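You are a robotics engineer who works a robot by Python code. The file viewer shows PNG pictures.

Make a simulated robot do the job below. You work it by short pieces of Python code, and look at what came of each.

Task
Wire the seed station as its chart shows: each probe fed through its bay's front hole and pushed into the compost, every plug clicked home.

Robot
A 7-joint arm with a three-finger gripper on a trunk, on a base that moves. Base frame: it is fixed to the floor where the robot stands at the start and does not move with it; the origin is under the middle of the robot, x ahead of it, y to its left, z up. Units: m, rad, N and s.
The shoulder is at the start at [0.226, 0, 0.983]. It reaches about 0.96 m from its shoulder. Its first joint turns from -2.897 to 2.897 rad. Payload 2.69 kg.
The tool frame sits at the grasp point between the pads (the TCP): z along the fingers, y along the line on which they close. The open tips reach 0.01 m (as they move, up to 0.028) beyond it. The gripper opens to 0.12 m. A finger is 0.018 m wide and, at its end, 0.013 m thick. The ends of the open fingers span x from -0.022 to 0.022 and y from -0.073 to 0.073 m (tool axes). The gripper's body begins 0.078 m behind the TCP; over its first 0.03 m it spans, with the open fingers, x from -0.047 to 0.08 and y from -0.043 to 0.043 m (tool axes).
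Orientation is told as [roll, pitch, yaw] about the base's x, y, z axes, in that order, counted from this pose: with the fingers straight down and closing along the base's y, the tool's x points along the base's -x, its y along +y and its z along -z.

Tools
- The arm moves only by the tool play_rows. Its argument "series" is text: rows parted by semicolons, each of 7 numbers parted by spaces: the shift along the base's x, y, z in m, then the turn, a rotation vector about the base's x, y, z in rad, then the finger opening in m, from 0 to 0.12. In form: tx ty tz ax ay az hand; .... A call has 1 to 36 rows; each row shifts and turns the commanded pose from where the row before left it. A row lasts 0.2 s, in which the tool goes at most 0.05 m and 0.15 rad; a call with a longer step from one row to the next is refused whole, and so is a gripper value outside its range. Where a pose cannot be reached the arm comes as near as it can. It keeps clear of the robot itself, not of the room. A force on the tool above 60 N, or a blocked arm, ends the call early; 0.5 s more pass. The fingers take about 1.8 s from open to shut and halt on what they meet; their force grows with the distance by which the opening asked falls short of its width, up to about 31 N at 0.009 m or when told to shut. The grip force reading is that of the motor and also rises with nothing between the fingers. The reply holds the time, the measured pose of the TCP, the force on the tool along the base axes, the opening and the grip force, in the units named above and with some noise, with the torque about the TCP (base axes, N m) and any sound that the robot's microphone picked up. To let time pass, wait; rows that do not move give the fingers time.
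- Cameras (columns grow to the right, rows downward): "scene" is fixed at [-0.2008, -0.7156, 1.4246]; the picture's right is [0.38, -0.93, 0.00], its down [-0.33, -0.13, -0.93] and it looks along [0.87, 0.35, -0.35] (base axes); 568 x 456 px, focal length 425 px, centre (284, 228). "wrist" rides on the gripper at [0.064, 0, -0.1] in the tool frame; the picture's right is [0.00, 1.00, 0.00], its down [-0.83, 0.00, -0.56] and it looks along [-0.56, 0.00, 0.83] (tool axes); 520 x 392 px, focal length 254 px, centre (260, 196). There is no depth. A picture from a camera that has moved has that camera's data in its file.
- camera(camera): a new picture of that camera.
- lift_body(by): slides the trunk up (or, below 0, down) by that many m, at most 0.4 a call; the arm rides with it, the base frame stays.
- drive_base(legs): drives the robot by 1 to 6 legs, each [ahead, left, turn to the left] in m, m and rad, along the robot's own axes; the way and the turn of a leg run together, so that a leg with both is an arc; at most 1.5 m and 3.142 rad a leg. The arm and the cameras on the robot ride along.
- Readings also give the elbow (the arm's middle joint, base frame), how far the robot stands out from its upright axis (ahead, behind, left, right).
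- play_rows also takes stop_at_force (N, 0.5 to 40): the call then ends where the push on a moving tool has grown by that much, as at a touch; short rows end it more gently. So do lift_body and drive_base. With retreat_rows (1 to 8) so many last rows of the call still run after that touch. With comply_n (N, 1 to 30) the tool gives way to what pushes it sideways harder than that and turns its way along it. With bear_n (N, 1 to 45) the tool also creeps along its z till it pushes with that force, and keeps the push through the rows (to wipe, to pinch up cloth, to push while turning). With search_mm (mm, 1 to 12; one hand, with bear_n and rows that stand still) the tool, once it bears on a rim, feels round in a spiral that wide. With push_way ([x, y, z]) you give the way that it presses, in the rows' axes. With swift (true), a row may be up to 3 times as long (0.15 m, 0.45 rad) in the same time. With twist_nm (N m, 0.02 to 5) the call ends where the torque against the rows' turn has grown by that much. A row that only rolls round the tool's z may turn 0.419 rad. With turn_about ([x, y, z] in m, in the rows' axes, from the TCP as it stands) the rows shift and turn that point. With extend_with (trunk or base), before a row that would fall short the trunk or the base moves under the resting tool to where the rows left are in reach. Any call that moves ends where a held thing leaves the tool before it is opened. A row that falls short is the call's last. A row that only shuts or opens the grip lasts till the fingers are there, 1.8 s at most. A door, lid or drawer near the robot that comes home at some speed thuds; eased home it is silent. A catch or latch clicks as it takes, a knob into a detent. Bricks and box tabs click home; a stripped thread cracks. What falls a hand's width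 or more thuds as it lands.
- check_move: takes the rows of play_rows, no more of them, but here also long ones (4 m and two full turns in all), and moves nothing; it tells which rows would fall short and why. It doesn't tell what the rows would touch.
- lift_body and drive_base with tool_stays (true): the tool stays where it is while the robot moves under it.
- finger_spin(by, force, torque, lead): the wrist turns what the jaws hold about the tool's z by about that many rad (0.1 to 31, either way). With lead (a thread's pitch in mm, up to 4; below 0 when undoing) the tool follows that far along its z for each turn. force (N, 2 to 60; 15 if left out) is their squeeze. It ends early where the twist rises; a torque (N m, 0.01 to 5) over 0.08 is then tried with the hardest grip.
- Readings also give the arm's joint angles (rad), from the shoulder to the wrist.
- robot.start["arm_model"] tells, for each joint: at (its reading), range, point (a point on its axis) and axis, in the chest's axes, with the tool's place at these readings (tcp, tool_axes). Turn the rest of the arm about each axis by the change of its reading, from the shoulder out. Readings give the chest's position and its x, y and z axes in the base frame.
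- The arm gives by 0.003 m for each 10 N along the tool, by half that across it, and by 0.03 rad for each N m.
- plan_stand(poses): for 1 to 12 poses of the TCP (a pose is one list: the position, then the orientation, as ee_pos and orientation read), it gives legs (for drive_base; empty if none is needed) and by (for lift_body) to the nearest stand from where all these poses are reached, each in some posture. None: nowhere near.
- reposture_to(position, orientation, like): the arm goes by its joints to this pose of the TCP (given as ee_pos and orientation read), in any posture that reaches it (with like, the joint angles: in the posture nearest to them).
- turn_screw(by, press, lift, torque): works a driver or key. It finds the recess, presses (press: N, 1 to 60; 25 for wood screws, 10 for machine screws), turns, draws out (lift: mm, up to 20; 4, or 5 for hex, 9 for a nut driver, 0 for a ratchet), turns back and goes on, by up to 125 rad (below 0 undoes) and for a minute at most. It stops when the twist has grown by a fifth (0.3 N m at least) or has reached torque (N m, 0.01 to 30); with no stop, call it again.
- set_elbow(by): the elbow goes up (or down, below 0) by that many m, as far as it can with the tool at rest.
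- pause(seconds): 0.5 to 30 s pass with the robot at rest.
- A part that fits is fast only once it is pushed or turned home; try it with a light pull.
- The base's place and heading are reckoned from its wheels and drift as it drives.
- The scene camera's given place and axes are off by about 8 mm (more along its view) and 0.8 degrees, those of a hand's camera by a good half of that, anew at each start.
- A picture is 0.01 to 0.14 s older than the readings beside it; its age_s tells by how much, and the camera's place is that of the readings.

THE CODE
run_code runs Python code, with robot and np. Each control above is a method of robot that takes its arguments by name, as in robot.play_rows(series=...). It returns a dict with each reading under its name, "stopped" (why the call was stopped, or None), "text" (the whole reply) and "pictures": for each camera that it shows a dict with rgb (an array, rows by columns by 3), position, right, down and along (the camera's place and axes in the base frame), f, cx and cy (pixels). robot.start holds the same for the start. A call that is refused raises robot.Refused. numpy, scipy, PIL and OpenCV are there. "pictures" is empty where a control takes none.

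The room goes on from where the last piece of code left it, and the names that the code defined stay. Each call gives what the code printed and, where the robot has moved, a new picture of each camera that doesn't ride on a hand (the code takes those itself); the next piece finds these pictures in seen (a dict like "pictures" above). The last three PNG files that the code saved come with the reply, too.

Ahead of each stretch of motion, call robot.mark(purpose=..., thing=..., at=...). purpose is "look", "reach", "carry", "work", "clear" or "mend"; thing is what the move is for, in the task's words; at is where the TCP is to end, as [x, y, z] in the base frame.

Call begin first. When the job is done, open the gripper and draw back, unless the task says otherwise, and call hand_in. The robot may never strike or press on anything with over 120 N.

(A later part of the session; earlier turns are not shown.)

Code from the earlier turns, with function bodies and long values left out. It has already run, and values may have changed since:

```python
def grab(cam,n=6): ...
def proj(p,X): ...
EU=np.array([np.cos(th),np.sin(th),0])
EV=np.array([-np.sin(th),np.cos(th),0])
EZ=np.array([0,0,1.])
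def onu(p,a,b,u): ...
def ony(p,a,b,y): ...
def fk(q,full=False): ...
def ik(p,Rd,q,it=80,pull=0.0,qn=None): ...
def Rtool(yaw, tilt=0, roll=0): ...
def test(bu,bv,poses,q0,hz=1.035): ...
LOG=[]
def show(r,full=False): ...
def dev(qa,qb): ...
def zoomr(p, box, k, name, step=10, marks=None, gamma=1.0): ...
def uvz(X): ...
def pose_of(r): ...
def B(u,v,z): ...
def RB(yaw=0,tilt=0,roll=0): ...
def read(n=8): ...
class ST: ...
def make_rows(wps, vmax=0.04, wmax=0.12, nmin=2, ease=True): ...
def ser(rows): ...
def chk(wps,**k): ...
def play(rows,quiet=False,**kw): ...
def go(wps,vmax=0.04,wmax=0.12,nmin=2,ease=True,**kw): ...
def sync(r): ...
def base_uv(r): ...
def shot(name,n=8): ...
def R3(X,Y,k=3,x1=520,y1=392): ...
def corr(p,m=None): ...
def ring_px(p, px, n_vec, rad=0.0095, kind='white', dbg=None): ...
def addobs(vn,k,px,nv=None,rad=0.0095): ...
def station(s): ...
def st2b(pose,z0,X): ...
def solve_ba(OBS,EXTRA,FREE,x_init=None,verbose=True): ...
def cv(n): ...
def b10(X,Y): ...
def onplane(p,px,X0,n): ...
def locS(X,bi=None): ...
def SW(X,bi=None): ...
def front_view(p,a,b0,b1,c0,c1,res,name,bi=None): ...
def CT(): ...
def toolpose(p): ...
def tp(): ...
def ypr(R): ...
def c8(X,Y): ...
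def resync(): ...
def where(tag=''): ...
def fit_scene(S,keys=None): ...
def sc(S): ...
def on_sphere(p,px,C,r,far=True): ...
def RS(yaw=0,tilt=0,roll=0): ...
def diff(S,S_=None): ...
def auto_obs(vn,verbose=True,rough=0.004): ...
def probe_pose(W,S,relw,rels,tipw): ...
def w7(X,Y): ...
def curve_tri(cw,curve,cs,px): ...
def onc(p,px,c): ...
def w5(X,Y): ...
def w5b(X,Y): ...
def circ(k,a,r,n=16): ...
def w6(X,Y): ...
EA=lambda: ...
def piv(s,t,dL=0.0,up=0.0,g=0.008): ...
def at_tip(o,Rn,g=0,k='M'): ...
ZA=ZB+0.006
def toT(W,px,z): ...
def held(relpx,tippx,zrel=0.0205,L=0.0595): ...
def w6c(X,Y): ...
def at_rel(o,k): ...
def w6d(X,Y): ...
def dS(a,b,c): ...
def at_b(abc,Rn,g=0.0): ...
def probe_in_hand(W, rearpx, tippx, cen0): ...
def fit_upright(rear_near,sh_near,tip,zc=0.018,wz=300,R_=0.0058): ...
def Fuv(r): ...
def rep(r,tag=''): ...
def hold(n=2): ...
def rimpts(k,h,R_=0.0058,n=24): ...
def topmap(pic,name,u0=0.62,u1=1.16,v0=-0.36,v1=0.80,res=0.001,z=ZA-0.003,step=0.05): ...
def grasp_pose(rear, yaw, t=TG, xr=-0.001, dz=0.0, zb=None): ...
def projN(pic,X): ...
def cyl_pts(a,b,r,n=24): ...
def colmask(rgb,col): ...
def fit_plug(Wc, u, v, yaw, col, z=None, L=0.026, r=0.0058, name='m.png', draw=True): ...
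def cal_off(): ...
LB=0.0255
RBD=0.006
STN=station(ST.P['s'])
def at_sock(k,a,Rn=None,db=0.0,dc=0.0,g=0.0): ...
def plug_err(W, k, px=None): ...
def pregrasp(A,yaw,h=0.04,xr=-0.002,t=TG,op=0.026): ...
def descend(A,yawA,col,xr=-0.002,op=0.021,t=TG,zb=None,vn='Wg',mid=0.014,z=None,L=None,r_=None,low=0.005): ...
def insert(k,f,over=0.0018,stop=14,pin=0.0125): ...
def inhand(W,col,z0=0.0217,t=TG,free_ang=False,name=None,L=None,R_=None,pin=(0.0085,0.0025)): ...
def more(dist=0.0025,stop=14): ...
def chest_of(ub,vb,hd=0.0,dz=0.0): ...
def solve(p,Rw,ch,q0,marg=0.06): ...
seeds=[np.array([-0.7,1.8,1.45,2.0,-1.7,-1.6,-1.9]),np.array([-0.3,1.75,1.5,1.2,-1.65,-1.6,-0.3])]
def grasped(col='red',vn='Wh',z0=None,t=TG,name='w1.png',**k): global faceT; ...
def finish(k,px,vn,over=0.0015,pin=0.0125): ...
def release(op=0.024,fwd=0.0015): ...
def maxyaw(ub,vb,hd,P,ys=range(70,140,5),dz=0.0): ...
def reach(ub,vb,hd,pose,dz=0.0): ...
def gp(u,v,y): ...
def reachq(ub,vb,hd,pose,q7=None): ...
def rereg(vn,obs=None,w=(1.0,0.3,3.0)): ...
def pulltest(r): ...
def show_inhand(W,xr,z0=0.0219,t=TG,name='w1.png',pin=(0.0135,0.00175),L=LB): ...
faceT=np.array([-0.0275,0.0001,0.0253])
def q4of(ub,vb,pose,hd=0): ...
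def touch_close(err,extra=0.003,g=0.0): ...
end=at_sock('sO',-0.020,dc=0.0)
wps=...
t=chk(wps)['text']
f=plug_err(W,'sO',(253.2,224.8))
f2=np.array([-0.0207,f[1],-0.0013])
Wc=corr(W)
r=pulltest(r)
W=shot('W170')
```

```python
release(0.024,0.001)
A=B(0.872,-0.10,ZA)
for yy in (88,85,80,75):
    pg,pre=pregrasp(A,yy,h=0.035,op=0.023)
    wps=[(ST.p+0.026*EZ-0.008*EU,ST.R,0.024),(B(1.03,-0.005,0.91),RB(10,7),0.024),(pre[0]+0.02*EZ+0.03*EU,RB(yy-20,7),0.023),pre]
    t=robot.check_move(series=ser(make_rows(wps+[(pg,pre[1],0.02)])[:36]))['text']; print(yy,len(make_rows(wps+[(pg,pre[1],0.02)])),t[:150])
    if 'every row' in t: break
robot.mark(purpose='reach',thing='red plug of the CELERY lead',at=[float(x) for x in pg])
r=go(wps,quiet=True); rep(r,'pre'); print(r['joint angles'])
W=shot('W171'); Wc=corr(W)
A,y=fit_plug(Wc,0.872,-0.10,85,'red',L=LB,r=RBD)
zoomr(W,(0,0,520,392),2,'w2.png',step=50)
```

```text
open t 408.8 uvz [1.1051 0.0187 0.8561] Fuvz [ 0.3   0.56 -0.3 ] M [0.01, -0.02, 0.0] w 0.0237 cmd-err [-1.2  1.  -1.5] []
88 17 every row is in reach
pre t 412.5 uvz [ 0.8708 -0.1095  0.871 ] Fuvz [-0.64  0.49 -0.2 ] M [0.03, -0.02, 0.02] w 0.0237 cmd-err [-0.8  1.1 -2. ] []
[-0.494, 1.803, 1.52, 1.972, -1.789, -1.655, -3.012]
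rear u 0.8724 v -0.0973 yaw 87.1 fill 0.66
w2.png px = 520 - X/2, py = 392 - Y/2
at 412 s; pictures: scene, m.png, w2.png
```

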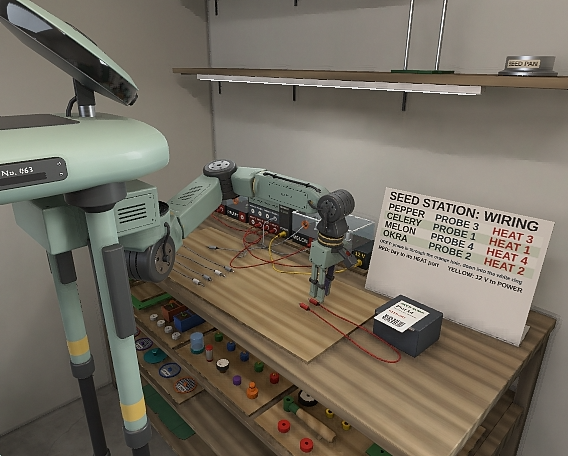

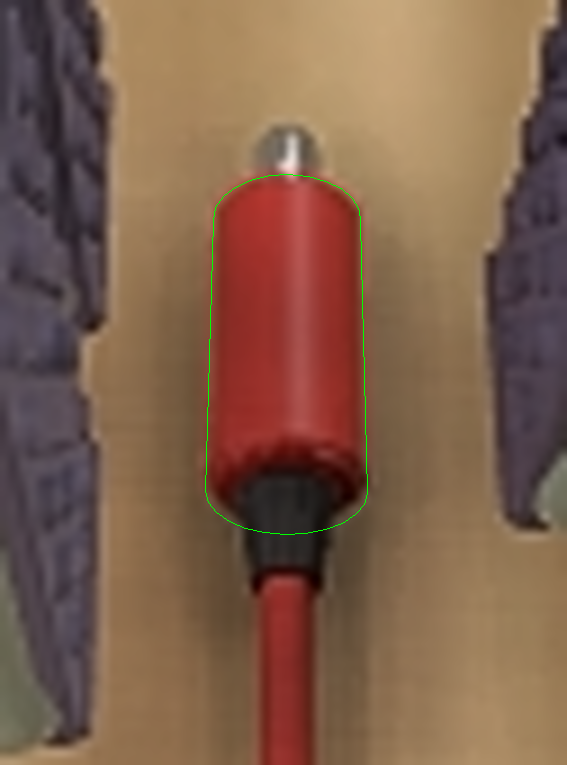

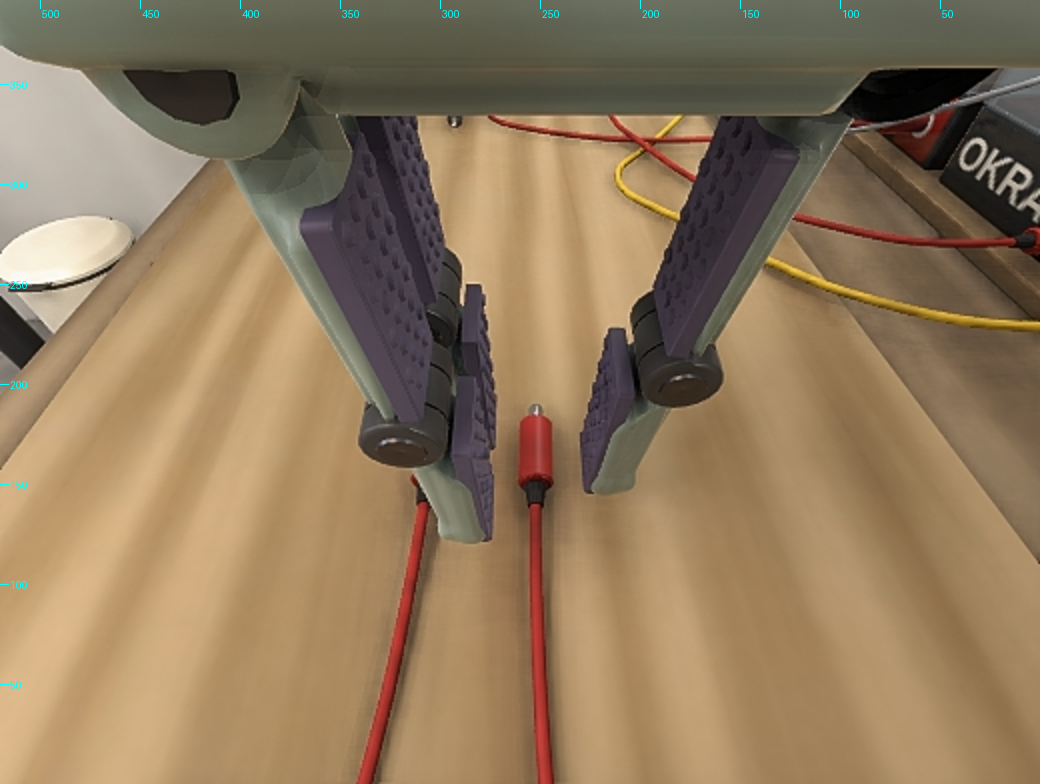

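```python
err=descend(A,85.5,'red',op=0.020,vn='W172')
r=touch_close(err)
W=grasped('red','W173')
def rq(ub,vb,pose,hd=0):
    ch=chest_of(ub,vb,hd); out=[]
    for s in seeds:
        for s7 in (-2.8,-1,1,2.8):
            s2=s.copy(); s2[6]=s7
            q,er=solve(pose[0],pose[1],ch,s2,marg=0.04); out.append((er,q))
    er,q=min(out,key=lambda o:o[0]); return 'err %.1f q2 %.2f q4 %.2f q7 %.2f'%(er,q[1],q[3],q[6])
poses={'sC':at_sock('sC',0.005),'h1':at_sock('h1',0.005),'p2':at_sock('p2',0.005,Rn=RS(0,1.5)),'g3':gp(0.905,0.38,120),'B':gp(0.93,0.02,-100),'w2':gp(0.789,0.272,-90),'w1':gp(0.706,0.269,-90)}
for ub,vb in [(0.25,0.28),(0.28,0.30),(0.30,0.40),(0.30,0.46)]:
    print(ub,vb)
    for k,ps in poses.items(): print('   ',k,rq(ub,vb,ps))
```

```text
near t 413.2 uvz [ 0.8708 -0.1006  0.842 ] Fuvz [-0.26  0.87  0.  ] M [-0.02, 0.0, -0.02] w 0.0198 cmd-err [-1.   1.1 -1. ] []
rear u 0.8722 v -0.0970 yaw 87.2 fill 0.48
remaining uvz mm [ 0.7  1.1 -2.8] yaw diff 1.4
touch t 414.2 uvz [ 0.8707 -0.0995  0.8389] Fuvz [ 0.93 -0.15  0.7 ] M [-0.03, -0.01, 0.01] w 0.0198 cmd-err [0. 0. 0.] ['stopped in row 2: the force on the tool chang']
close t 415.4 uvz [ 0.8707 -0.0994  0.8381] Fuvz [-1.06  0.83  4.2 ] M [0.03, 0.12, -0.03] w 0.0123 cmd-err [-0.   0.1  0.7] []
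in hand: xr -2.3 y 0.2 ang 7.0
faceT [-0.0274  0.0001  0.0253] z0 by pose 0.02128850967622819
0.25 0.28
    sC err 0.0 q2 1.66 q4 1.05 q7 -0.12
    h1 err 0.0 q2 1.65 q4 1.19 q7 -0.29
    p2 err 0.0 q2 1.75 q4 1.08 q7 -0.31
    g3 err 0.0 q2 1.97 q4 1.99 q7 -2.87
    B err 0.0 q2 1.66 q4 1.76 q7 0.41
    w2 err 0.0 q2 1.52 q4 2.44 q7 0.42
    w1 err 34.9 q2 1.18 q4 2.53 q7 0.30
0.28 0.3
    sC err 0.0 q2 1.65 q4 1.26 q7 -0.24
    h1 err 0.0 q2 1.65 q4 1.38 q7 -0.40
    p2 err 0.0 q2 1.73 q4 1.27 q7 -0.43
    g3 err 0.0 q2 1.97 q4 2.10 q7 -2.96
    B err 0.0 q2 1.66 q4 1.83 q7 0.31
    w2 err 1.0 q2 1.15 q4 2.53 q7 0.28
    w1 err 55.2 q2 2.10 q4 2.53 q7 0.54
0.3 0.4
    sC err 0.0 q2 1.68 q4 1.51 q7 -0.51
    h1 err 0.0 q2 1.65 q4 1.56 q7 -0.66
    p2 err 0.0 q2 1.74 q4 1.44 q7 -0.67
    g3 err 0.8 q2 1.42 q4 2.17 q7 2.96
    B err 0.0 q2 1.62 q4 1.66 q7 0.21
    w2 err 3.0 q2 1.15 q4 2.53 q7 -0.07
    w1 err 51.2 q2 1.20 q4 2.53 q7 -0.30
0.3 0.46
    sC err 0.0 q2 1.70 q4 1.56 q7 -0.64
    h1 err 0.0 q2 1.67 q4 1.58 q7 -0.77
    p2 err 0.0 q2 1.84 q4 1.44 q7 -0.76
    g3 err 0.0 q2 1.73 q4 2.13 q7 2.87
    B err 0.0 q2 1.65 q4 1.48 q7 0.22
    w2 err 0.0 q2 1.56 q4 2.46 q7 -0.20
    w1 err 28.5 q2 1.19 q4 2.53 q7 -0.47
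at 415 s; pictures: scene, m.png, w1.png
```

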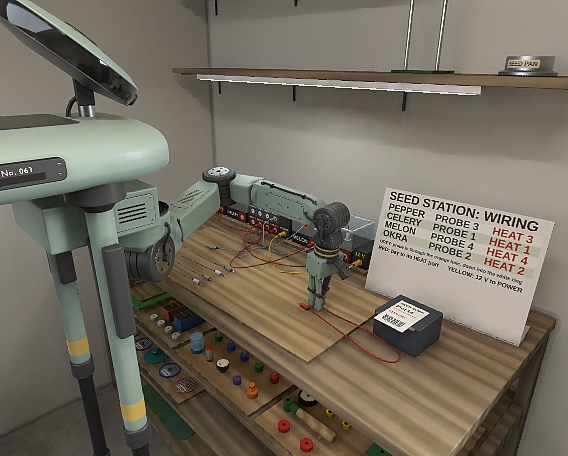

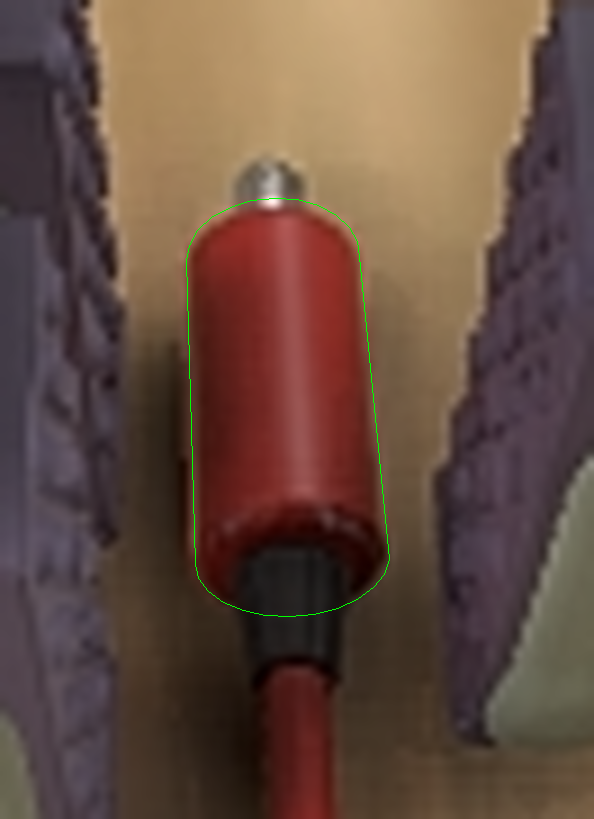

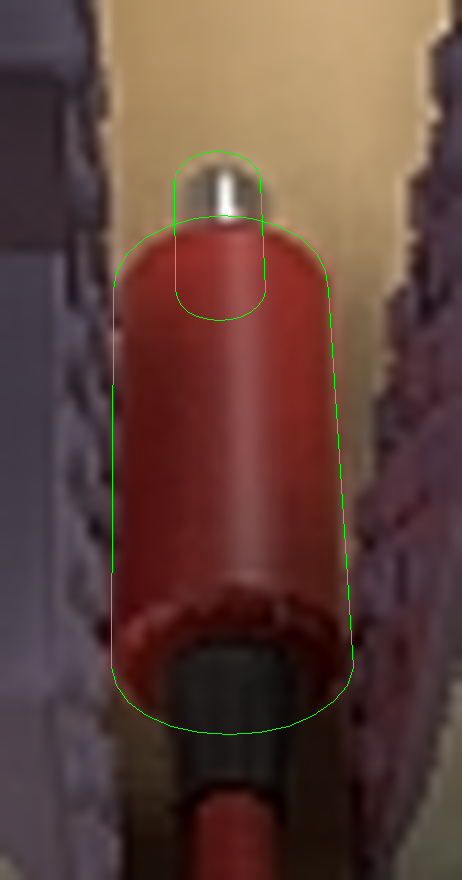

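```python
end=at_sock('sC',-0.022,dc=0.0)
robot.mark(purpose='carry',thing='red plug of the CELERY lead to the CELERY socket',at=[float(x) for x in end[0]])
r=go([(ST.p+0.03*EZ+0.003*EV,RB(84,7),0.0),(B(0.885,0.0,0.95),RB(78,7),0.0),(B(0.90,0.10,1.0),RB(65,7),0.0)],vmax=0.035,quiet=True); rep(r,'lift')
r=robot.drive_base(legs=[[0.0,0.204,0.0]]); LOG.append(r); sync(r); rep(r,'drive'); print(base_uv(r),r['joint angles'],ypr(ST.R))
ST.P['bp'][6]=ST.P['bp'][3].copy(); ST.base=6
end=at_sock('sC',-0.023,dc=0.0)
wps=[(B(0.95,0.44,0.975),RB(40,7),0.0),(B(1.02,0.525,0.905),RB(10,7),0.0),(end[0]-0.022*EU+0.014*EZ,end[1],0.0),end]
t=chk(wps)['text']
if 'every row' in t:
    r=go(wps,vmax=0.03,quiet=True); rep(r,'carry'); print(r['joint angles'])
    W=shot('W174'); Wc=corr(W)
    auto_obs('W174',rough=0.008); rereg('W174')
    zoomr(W,(225,160,280,235),10,'w1.png',step=5,marks=[proj(Wc,SW(STN['sC']))])
    zoomr(W,(0,0,520,392),2,'w2.png',step=50)
    plug_err(W,'sC')
```

```text
lift t 417.9 uvz [0.9007 0.1014 1.0009] Fuvz [-0.18 -0.08 -1.3 ] M [0.0, -0.03, 0.06] w 0.0123 cmd-err [0.7 1.4 0.9] []
drive t 420.2 uvz [0.8993 0.2995 0.9999] Fuvz [0.09 0.04 0.  ] M [0.02, 0.03, 0.0] w 0.0123 cmd-err [0. 0. 0.] []
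(array([0.2497, 0.2807]), np.float64(-23.09)) [-1.037, 1.871, 1.203, 1.962, -1.888, -1.841, -2.126] [64.65  7.1  -0.11]
every row is in reach
carry t 423.6 uvz [1.0811 0.5376 0.8568] Fuvz [-0.73  0.45 -0.3 ] M [0.01, 0.02, 0.0] w 0.0123 cmd-err [-0.5 -0.3  0.5] []
[-1.016, 1.618, 1.466, 1.192, -1.552, -1.567, -0.18]
  rej p1 0.009 0.86 0.0028
W174 [('p2', [-3.0, -1.4]), ('h1', [-2.2, -1.4]), ('sC', [-2.5, -1.4])]
rereg [-0.78 -1.27  0.18] res [-0.4  0.4 -0.1  0.2  0.6 -0. ]
w1.png px = 280 - X/10, py = 235 - Y/10
w2.png px = 520 - X/2, py = 392 - Y/2
face rel socket abc mm [-21.6   0.6  -0.8] ypr [0.4  6.86 0.14]
at 424 s; pictures: scene, w1.png, w2.png
```

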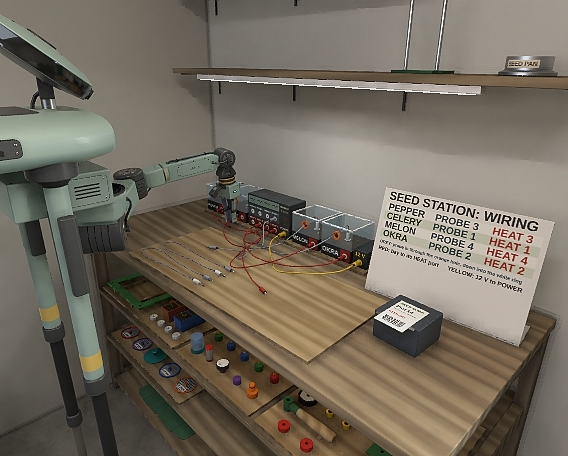

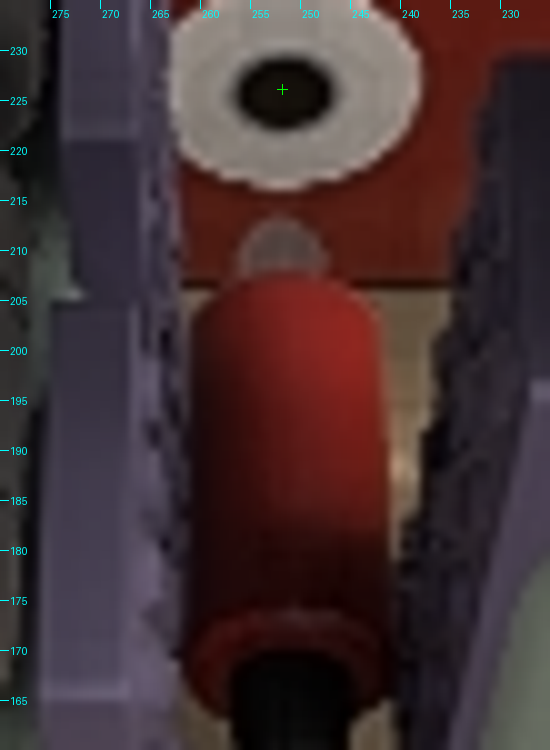

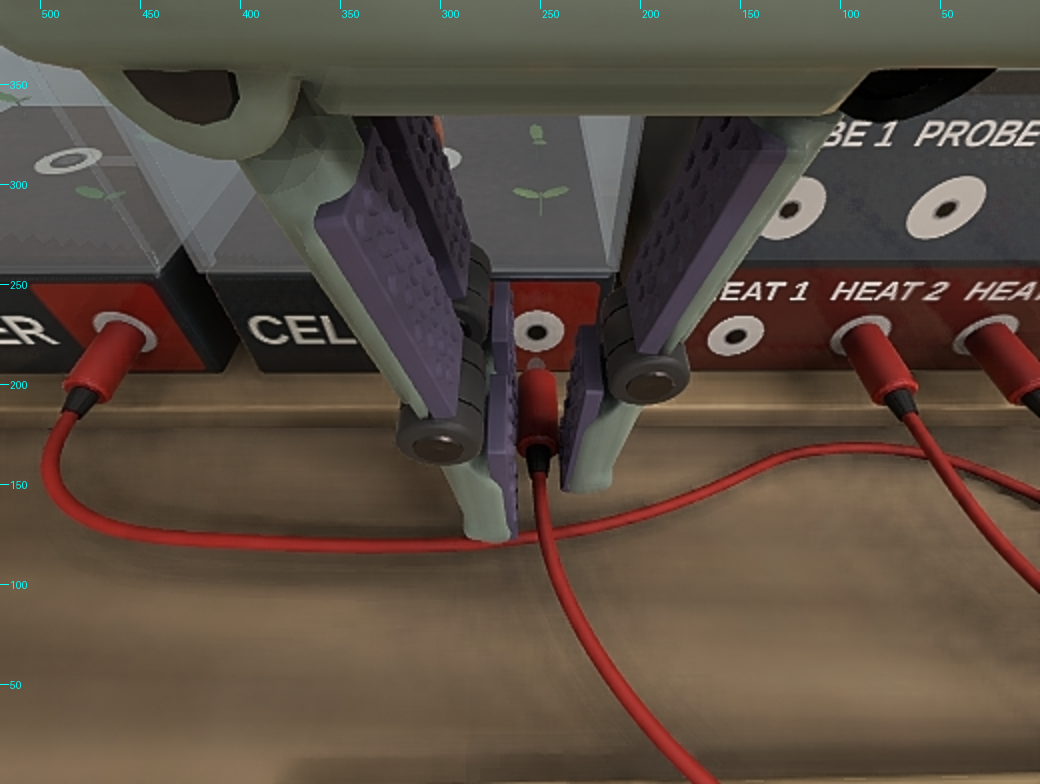

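```python
f=plug_err(W,'sC',(251.6,225.6))
r=insert('sC',f,over=0.0038,stop=15)
W=shot('W175'); Wc=corr(W)
zoomr(W,(225,160,280,235),10,'w1.png',step=5,marks=[proj(Wc,SW(STN['sC']))])
plug_err(W,'sC'); print(r['joint angles'])
S=sc(grab('scene',10))
topmap(S,'t.png',u0=0.66,u1=1.18,v0=-0.2,v1=0.8,res=0.0009)
```

```text
face rel socket abc mm [-21.6   0.7  -0.3] ypr [0.4  6.86 0.14]
push t 426.0 uvz [1.1025 0.5388 0.8578] Fuvz [-8.77  0.19 -0.6 ] M [0.08, 0.22, 0.02] w 0.012 cmd-err [-4.6  1.4  1.2] ['heard: snap']
w1.png px = 280 - X/10, py = 235 - Y/10
face rel socket abc mm [-0.1  0.5  0.9] ypr [0.48 6.24 0.1 ]
[-0.929, 1.621, 1.463, 1.051, -1.543, -1.581, -0.127]
t.png u = 1.180 - Y*0.0009, v = 0.800 - X*0.0009
at 426 s; pictures: scene, w1.png, t.png
```

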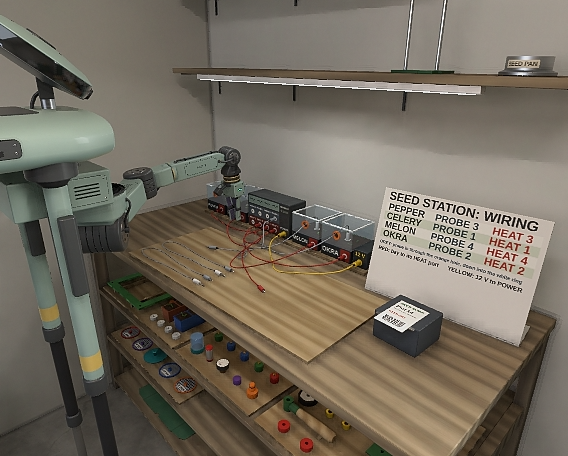

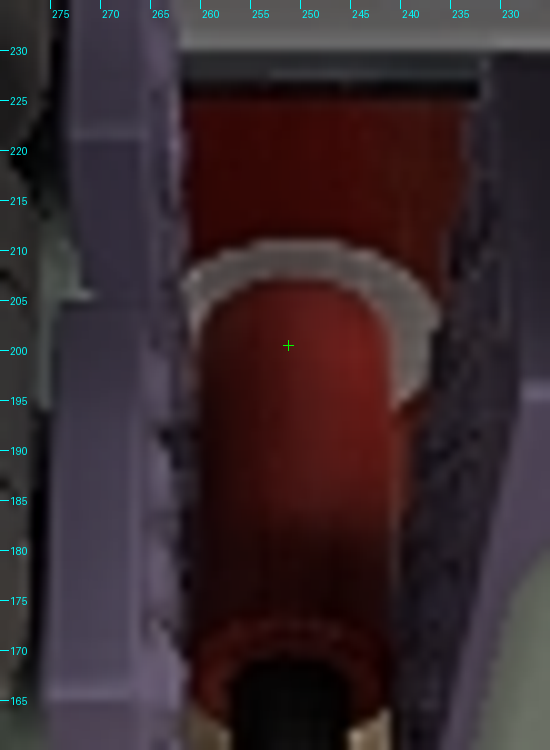

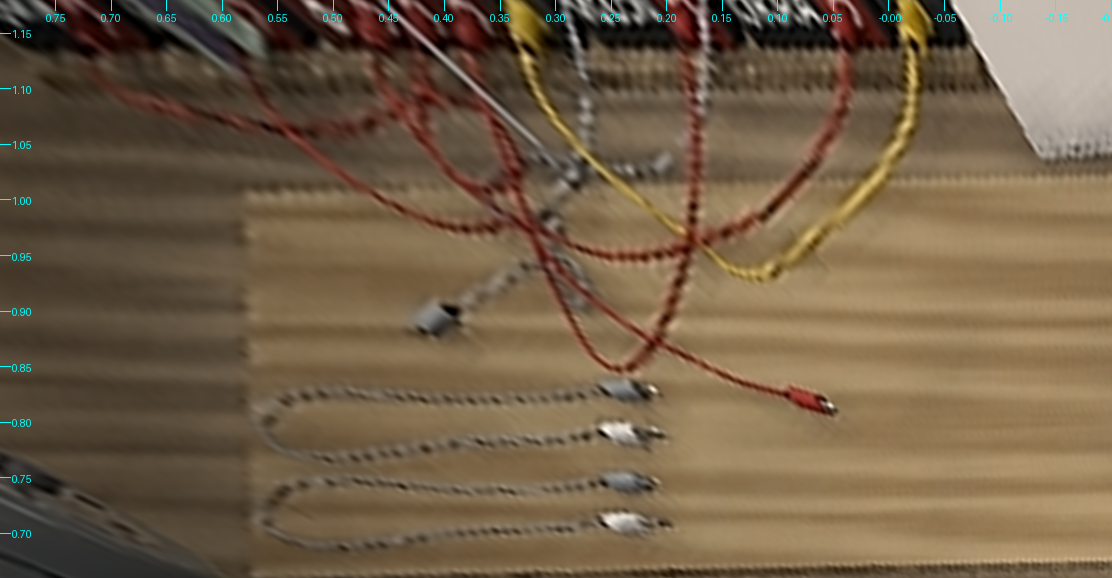

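```python
r=pulltest(r)
W=shot('W176'); zoomr(W,(225,160,280,235),10,'w1.png',step=5)
if Fuv(r)[0]>1.0:
    release(0.023,0.001)
    A=B(0.822,0.082,ZA); pg,pre=pregrasp(A,-110,h=0.035,op=0.023)
    wps=[(ST.p+0.026*EZ-0.008*EU,ST.R,0.023),(B(1.02,0.50,0.925),RB(-10,7),0.023),(B(0.90,0.28,0.935),RB(-65,7),0.023),(pre[0]+0.018*EZ+0.03*EV+0.01*EU,RB(-103,7),0.023),pre]
    t=chk(wps)['text']
    if 'every row' in t:
        robot.mark(purpose='reach',thing='other red plug of the CELERY lead',at=[float(x) for x in pg])
        r=go(wps,quiet=True); rep(r,'pre'); print(r['joint angles'])
        W=shot('W177'); Wc=corr(W)
        A,y=fit_plug(Wc,0.822,0.082,-110,'red',L=LB,r=RBD)
        zoomr(W,(0,0,520,392),2,'w2.png',step=50)
```

```text
pull t 427.3 uvz [1.1026 0.5389 0.8573] Fuvz [ 6.02  2.15 -0.57] M [0.02, -0.15, 0.08] w 0.012 cmd-err [1.4 1.6 0.7] []
moved out mm -0.1
w1.png px = 280 - X/10, py = 235 - Y/10
open t 428.7 uvz [1.1011 0.5371 0.858 ] Fuvz [-0.07 -0.35 -1.1 ] M [0.03, 0.0, 0.05] w 0.0232 cmd-err [-1.1 -0.2  1.4] []
every row is in reach
pre t 433.2 uvz [0.825  0.0916 0.8741] Fuvz [ 0.04 -0.85  0.6 ] M [-0.04, -0.01, 0.0] w 0.0232 cmd-err [-0.7 -0.4  1.1] []
[-0.648, 1.59, 1.358, 2.159, -1.754, -1.628, 0.391]
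rear u 0.8197 v 0.0826 yaw -105.7 fill 0.50
w2.png px = 520 - X/2, py = 392 - Y/2
at 433 s; pictures: scene, w1.png, m.png, w2.png
```

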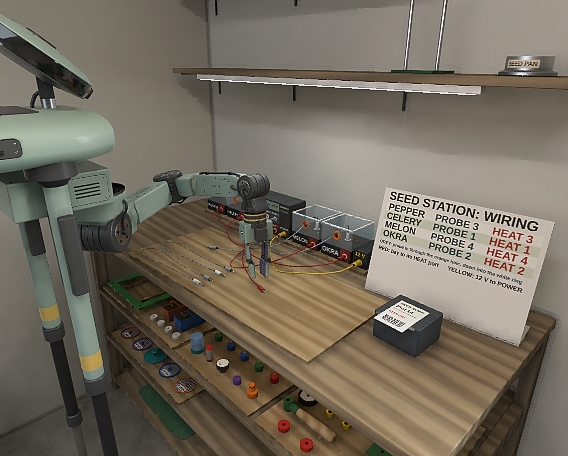

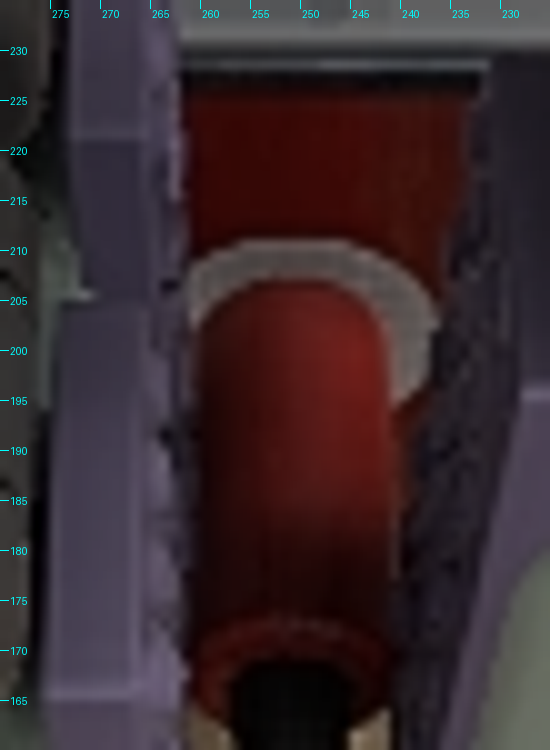

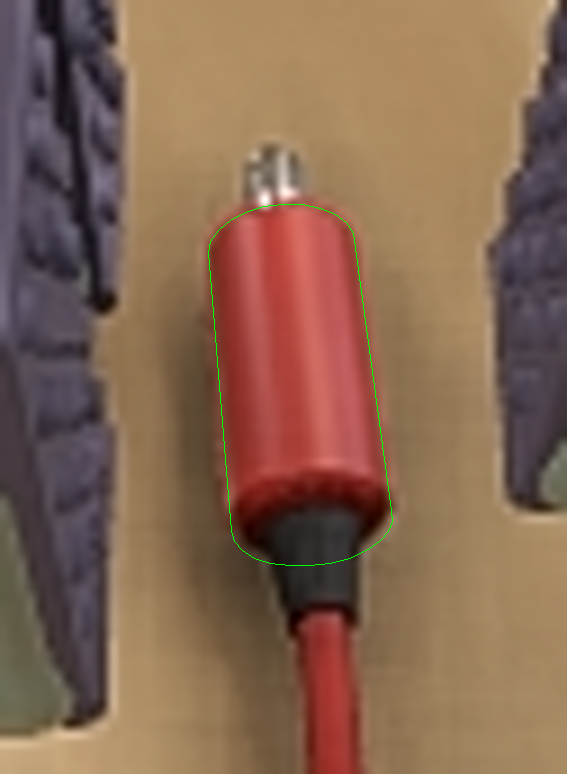

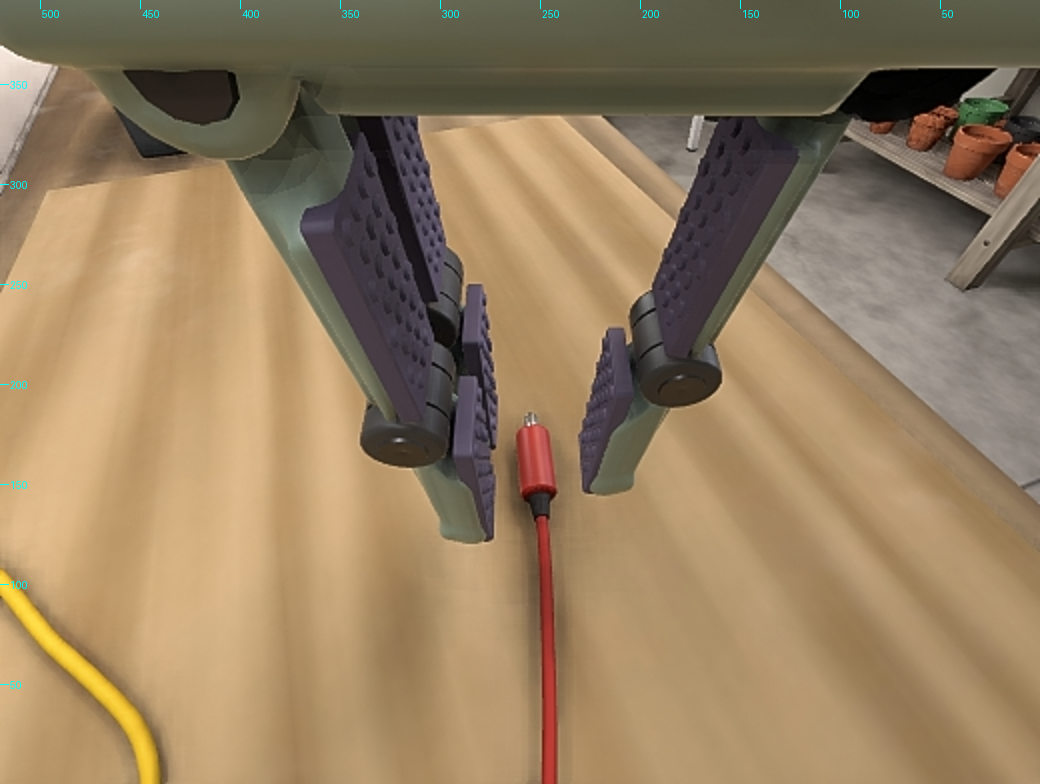

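```python
err=descend(A,y,'red',op=0.020,vn='W178')
r=touch_close(err)
W=grasped('red','W179')
```

```text
near t 434.1 uvz [0.8206 0.0867 0.8437] Fuvz [-0.18  0.68 -0.1 ] M [-0.01, 0.0, 0.02] w 0.0204 cmd-err [-0.8 -0.4  0.7] []
rear u 0.8206 v 0.0826 yaw -106.3 fill 0.27
remaining uvz mm [ 0.8  0.1 -3.9] yaw diff -0.7
touch t 435.5 uvz [0.821  0.0867 0.8407] Fuvz [-0.33 -0.25 -0.5 ] M [0.01, 0.0, 0.01] w 0.0204 cmd-err [0. 0. 0.] ['stopped in row 3: the force on the tool chang']
close t 436.8 uvz [0.8219 0.0858 0.8396] Fuvz [ 1.29 -0.43  4.01] M [-0.03, -0.1, -0.02] w 0.0117 cmd-err [ 0.9 -0.9  0.4] []
in hand: xr -2.7 y -0.2 ang 7.0
faceT [-0.0278  0.0001  0.0253] z0 by pose 0.02190237200921174
at 437 s; pictures: scene, m.png, w1.png
```

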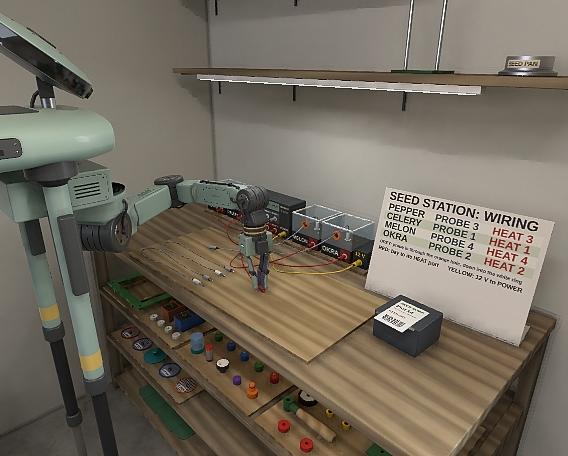

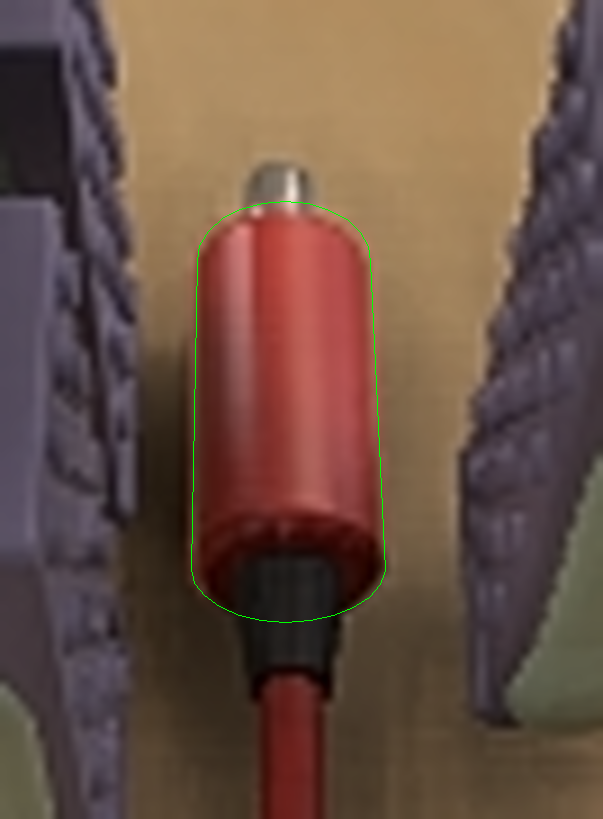

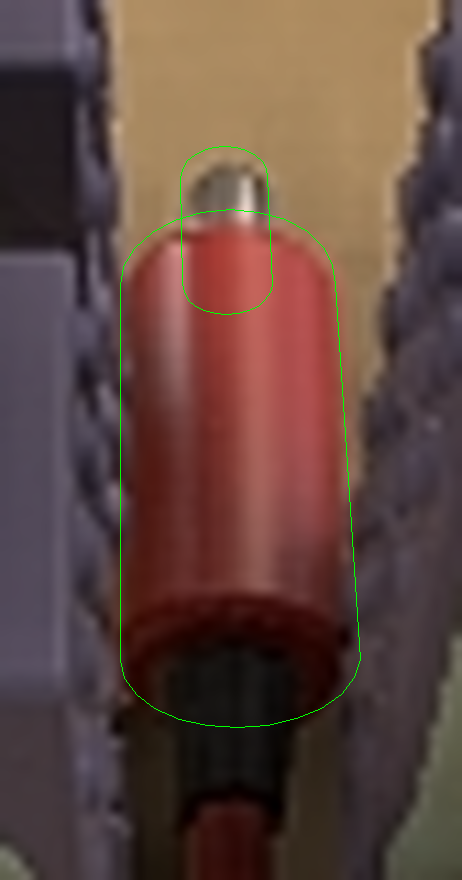

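```python
faceT=np.array([-0.0266,-0.0002,0.0252])
end=at_sock('h1',-0.020,dc=0.0)
wps=[(ST.p+0.035*EZ+0.012*EV+0.004*EU,ST.R,0.0),(B(0.85,0.19,0.98),RB(-100,7),0.0),(B(0.865,0.38,1.07),RB(-75,7),0.0),(B(0.885,0.58,1.07),RB(-40,7),0.0),(B(0.95,0.58,0.97),RB(-25,7),0.0),(B(1.015,0.505,0.90),RB(-12,7),0.0),(end[0]-0.024*EU+0.014*EZ+0.003*EV,end[1],0.0),end]
t=chk(wps)['text']
if 'every row' in t:
    robot.mark(purpose='carry',thing='red plug of the CELERY lead to HEAT 1',at=[float(x) for x in end[0]])
    r=go(wps,vmax=0.036,quiet=True); rep(r,'carry'); print(r['joint angles'])
    W=shot('W180'); Wc=corr(W)
    auto_obs('W180')
    zoomr(W,(225,160,280,235),10,'w1.png',step=5,marks=[proj(Wc,SW(STN['h1']))])
    zoomr(W,(0,0,520,392),2,'w2.png',step=50)
    plug_err(W,'h1')
```

```text
every row is in reach
carry t 442.9 uvz [1.084  0.4712 0.8532] Fuvz [-0.74 -0.31 -0.2 ] M [0.03, 0.01, 0.03] w 0.0119 cmd-err [-0.6  1.5 -0.8] []
[-0.977, 1.707, 1.593, 1.316, -1.665, -1.468, -0.351]
  rej h1 0.0087 0.87 0.0012
W180 [('p3', [-0.1, 2.0]), ('p1', [0.0, 2.2])]
w1.png px = 280 - X/10, py = 235 - Y/10
w2.png px = 520 - X/2, py = 392 - Y/2
face rel socket abc mm [-19.5  -0.2  -0.2] ypr [0.95 6.99 0.09]
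at 443 s; pictures: scene, w1.png, w2.png
```

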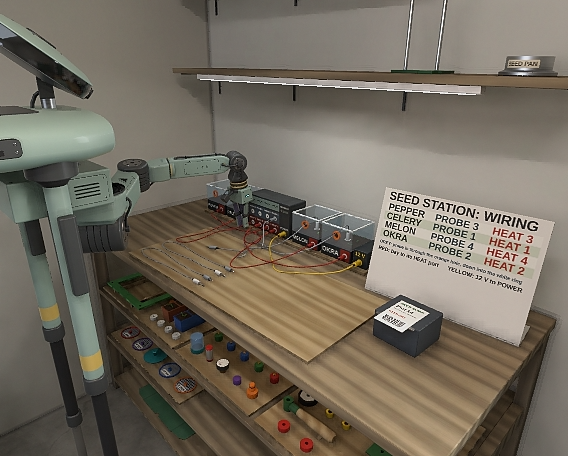

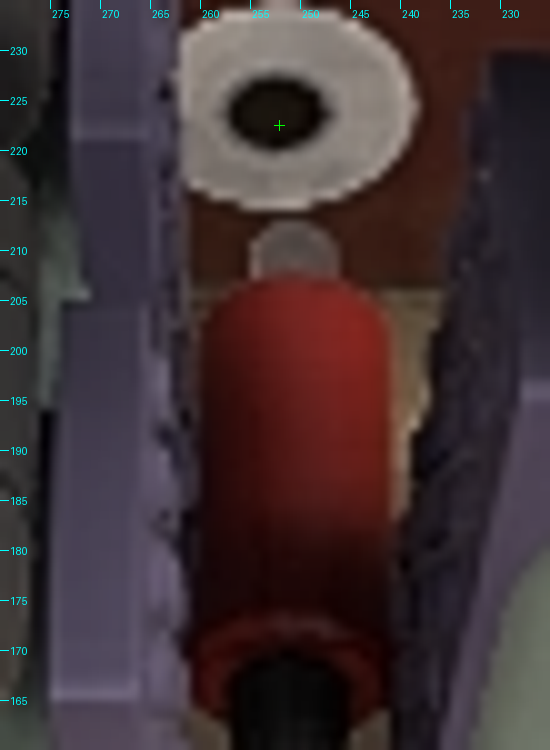

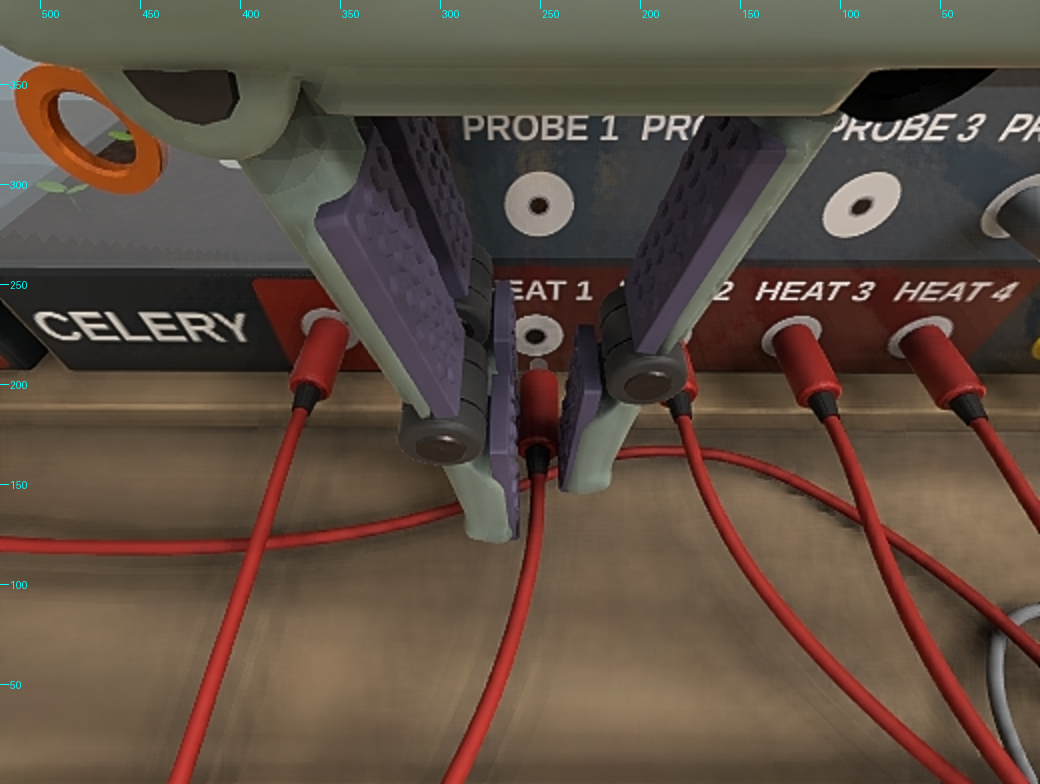

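```python
faceT[1]=-0.0004
f=plug_err(W,'h1',(252.3,223.7))
f2=np.array([f[0]-0.0005,f[1],f[2]*0.6])
r=insert('h1',f2,over=0.0036,stop=15)
W=shot('W181'); Wc=corr(W)
zoomr(W,(225,160,280,235),10,'w1.png',step=5,marks=[proj(Wc,SW(STN['h1']))])
plug_err(W,'h1'); print(r['joint angles'])
S=sc(grab('scene',10))
topmap(S,'t.png',u0=0.66,u1=1.18,v0=-0.2,v1=0.8,res=0.0009)
```

```text
face rel socket abc mm [-19.5  -0.6  -1.4] ypr [0.95 6.99 0.09]
push t 445.7 uvz [1.1025 0.4715 0.8547] Fuvz [-2.74  1.34  2.2 ] M [0.06, 0.09, 0.08] w 0.0114 cmd-err [0. 0. 0.] ['heard: snap', 'stopped in row 10: the force on the tool chan']
w1.png px = 280 - X/10, py = 235 - Y/10
face rel socket abc mm [-1.1  1.  -0.1] ypr [0.83 6.74 0.26]
[-0.916, 1.705, 1.606, 1.215, -1.669, -1.473, -0.309]
t.png u = 1.180 - Y*0.0009, v = 0.800 - X*0.0009
at 446 s; pictures: scene, w1.png, t.png
```

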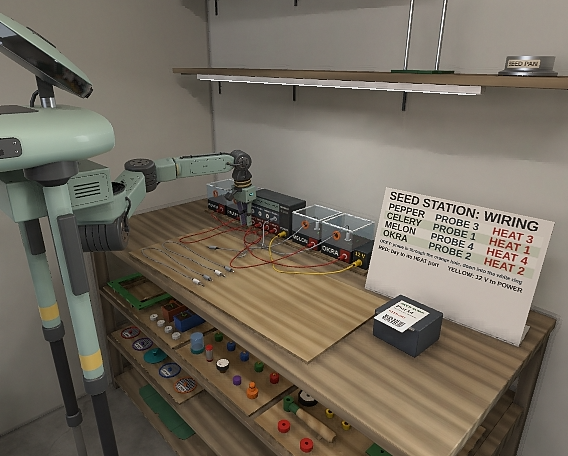

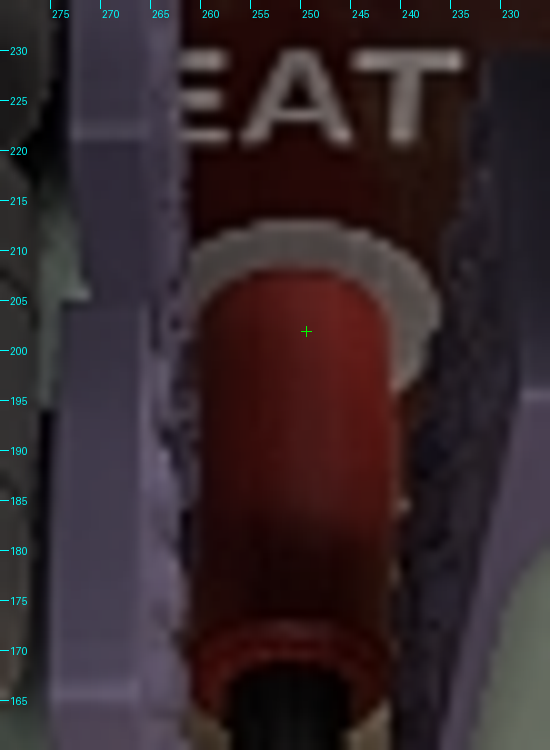

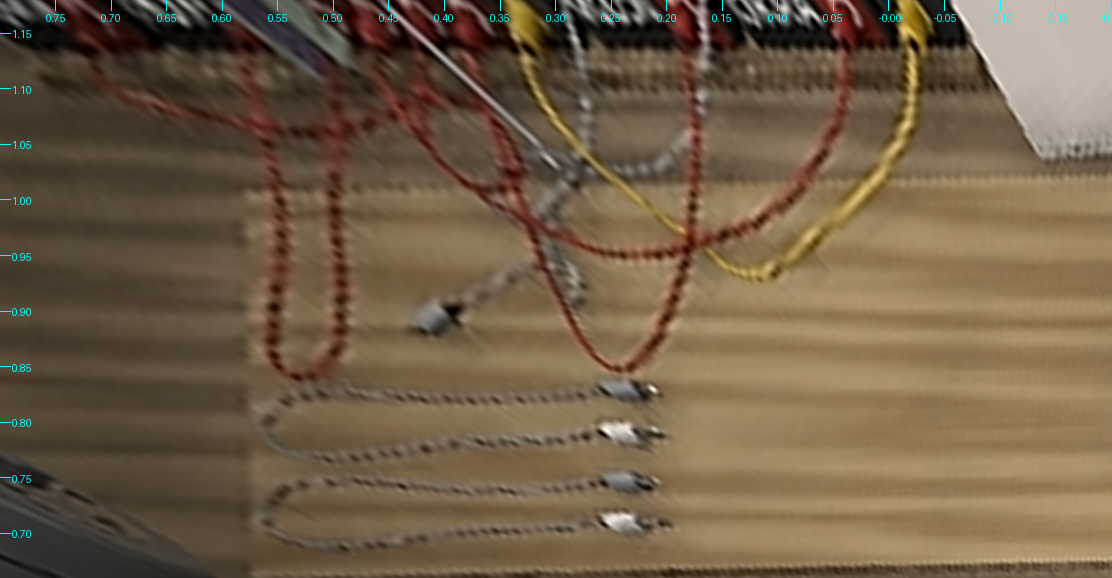

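```python
r=go([(ST.p+dS(0.003,0,0.0005),ST.R,0.0)],vmax=0.002,stop_at_force=13,quiet=True); rep(r,'more')
W=shot('W182'); zoomr(W,(225,160,280,235),10,'w1.png',step=5)
def pulltest(r):
    u0=np.array(r['ee_pos'])@EU
    lag=(ST.p-np.array(r['ee_pos']))@EU
    back=0.0014+max(lag,0)*0.85
    r=go([(ST.p-back*EA(),ST.R,0.0)],vmax=0.003,quiet=True)
    r=hold(); rep(r,'pull')
    if Fuv(r)[0]<1.2 and abs(np.array(r['ee_pos'])@EU-u0)<0.0015:
        r=play([list(-0.001*EA())+[0,0,0,0.0],[0,0,0,0,0,0,0.0],[0,0,0,0,0,0,0.0]],quiet=True); rep(r,'pull2')
    print('moved out mm %.1f'%((u0-np.array(r['ee_pos'])@EU)*1000))
    return r
r=pulltest(r)
W=shot('W183'); zoomr(W,(225,160,280,235),10,'w2.png',step=5)
```

```text
more t 446.4 uvz [1.1027 0.4715 0.855 ] Fuvz [-13.01  -0.31   1.5 ] M [0.13, 0.32, -0.01] w 0.0114 cmd-err [-2.8  0.1 -0.2] []
w1.png px = 280 - X/10, py = 235 - Y/10
pull t 447.8 uvz [1.1024 0.4715 0.8545] Fuvz [-0.27  0.64 -0.19] M [0.06, 0.06, 0.02] w 0.0114 cmd-err [ 0.7  0.1 -0.7] []
pull2 t 448.5 uvz [1.1023 0.4716 0.8544] Fuvz [ 2.13  1.28 -0.49] M [0.01, -0.02, 0.06] w 0.0114 cmd-err [ 1.5  0.1 -0.8] []
moved out mm 0.4
w2.png px = 280 - X/10, py = 235 - Y/10
at 449 s; pictures: scene, w1.png, w2.png
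```

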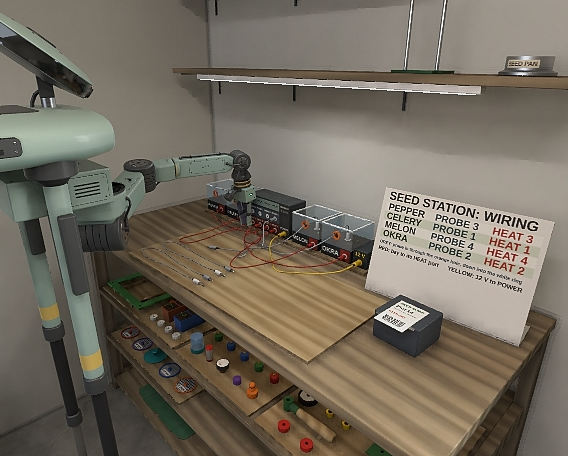

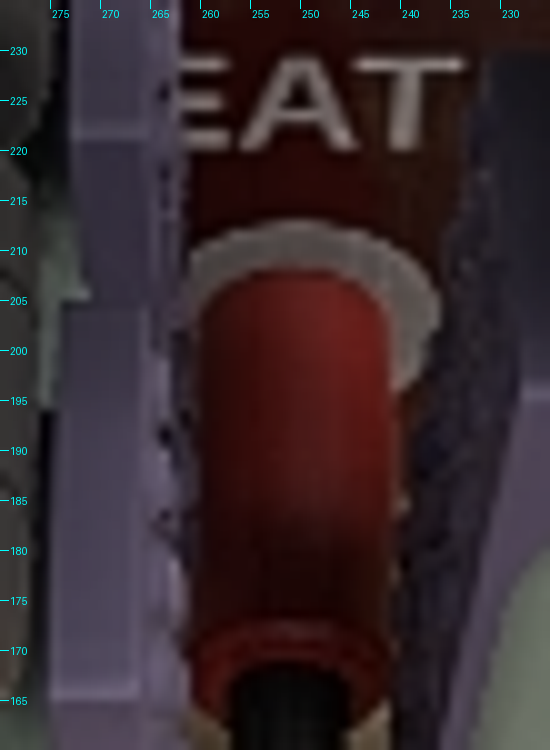

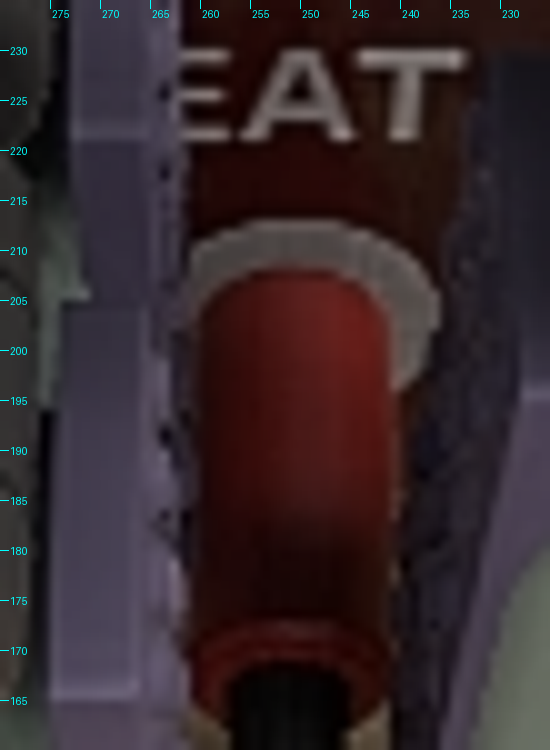

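```python
release(0.023,0.001)
A=B(0.900,0.388,ZA)
for yy in (120,115,110,105):
    pg,pre=pregrasp(A,yy,h=0.035,op=0.022,t=1.5)
    wps=[(ST.p+0.028*EZ-0.008*EU,ST.R,0.023),(B(1.02,0.445,0.915),RB(20,5),0.023),(pre[0]+0.022*EZ+0.03*EU,RB(yy-25,2),0.022),pre]
    t=robot.check_move(series=ser(make_rows(wps+[(pg,pre[1],0.02)])[:36]))['text']; print(yy,t[:150])
    if 'every row' in t: break
robot.mark(purpose='reach',thing='grey plug of the OKRA probe',at=[float(x) for x in pg])
r=go(wps,quiet=True); rep(r,'pre'); print(r['joint angles'])
W=shot('W184'); Wc=corr(W)
A,y=fit_plug(Wc,0.900,0.388,120,'grey',L=LB,r=RBD)
zoomr(W,(0,0,520,392),2,'w2.png',step=50)
```

```text
open t 449.7 uvz [1.1022 0.4714 0.8544] Fuvz [-1.    0.55 -0.6 ] M [0.01, 0.01, -0.02] w 0.0229 cmd-err [ 0.5 -0.  -0.8] []
120 every row is in reach
pre t 454.4 uvz [0.9055 0.3796 0.8697] Fuvz [-0.26 -0.66  0.5 ] M [0.02, -0.04, 0.03] w 0.0229 cmd-err [ 1.2 -1.1 -1.4] []
[-1.236, 1.904, 1.585, 2.002, -1.854, -1.45, -2.836]
rear u 0.8977 v 0.3934 yaw 121.2 fill 0.75
w2.png px = 520 - X/2, py = 392 - Y/2
at 454 s; pictures: scene, m.png, w2.png
```

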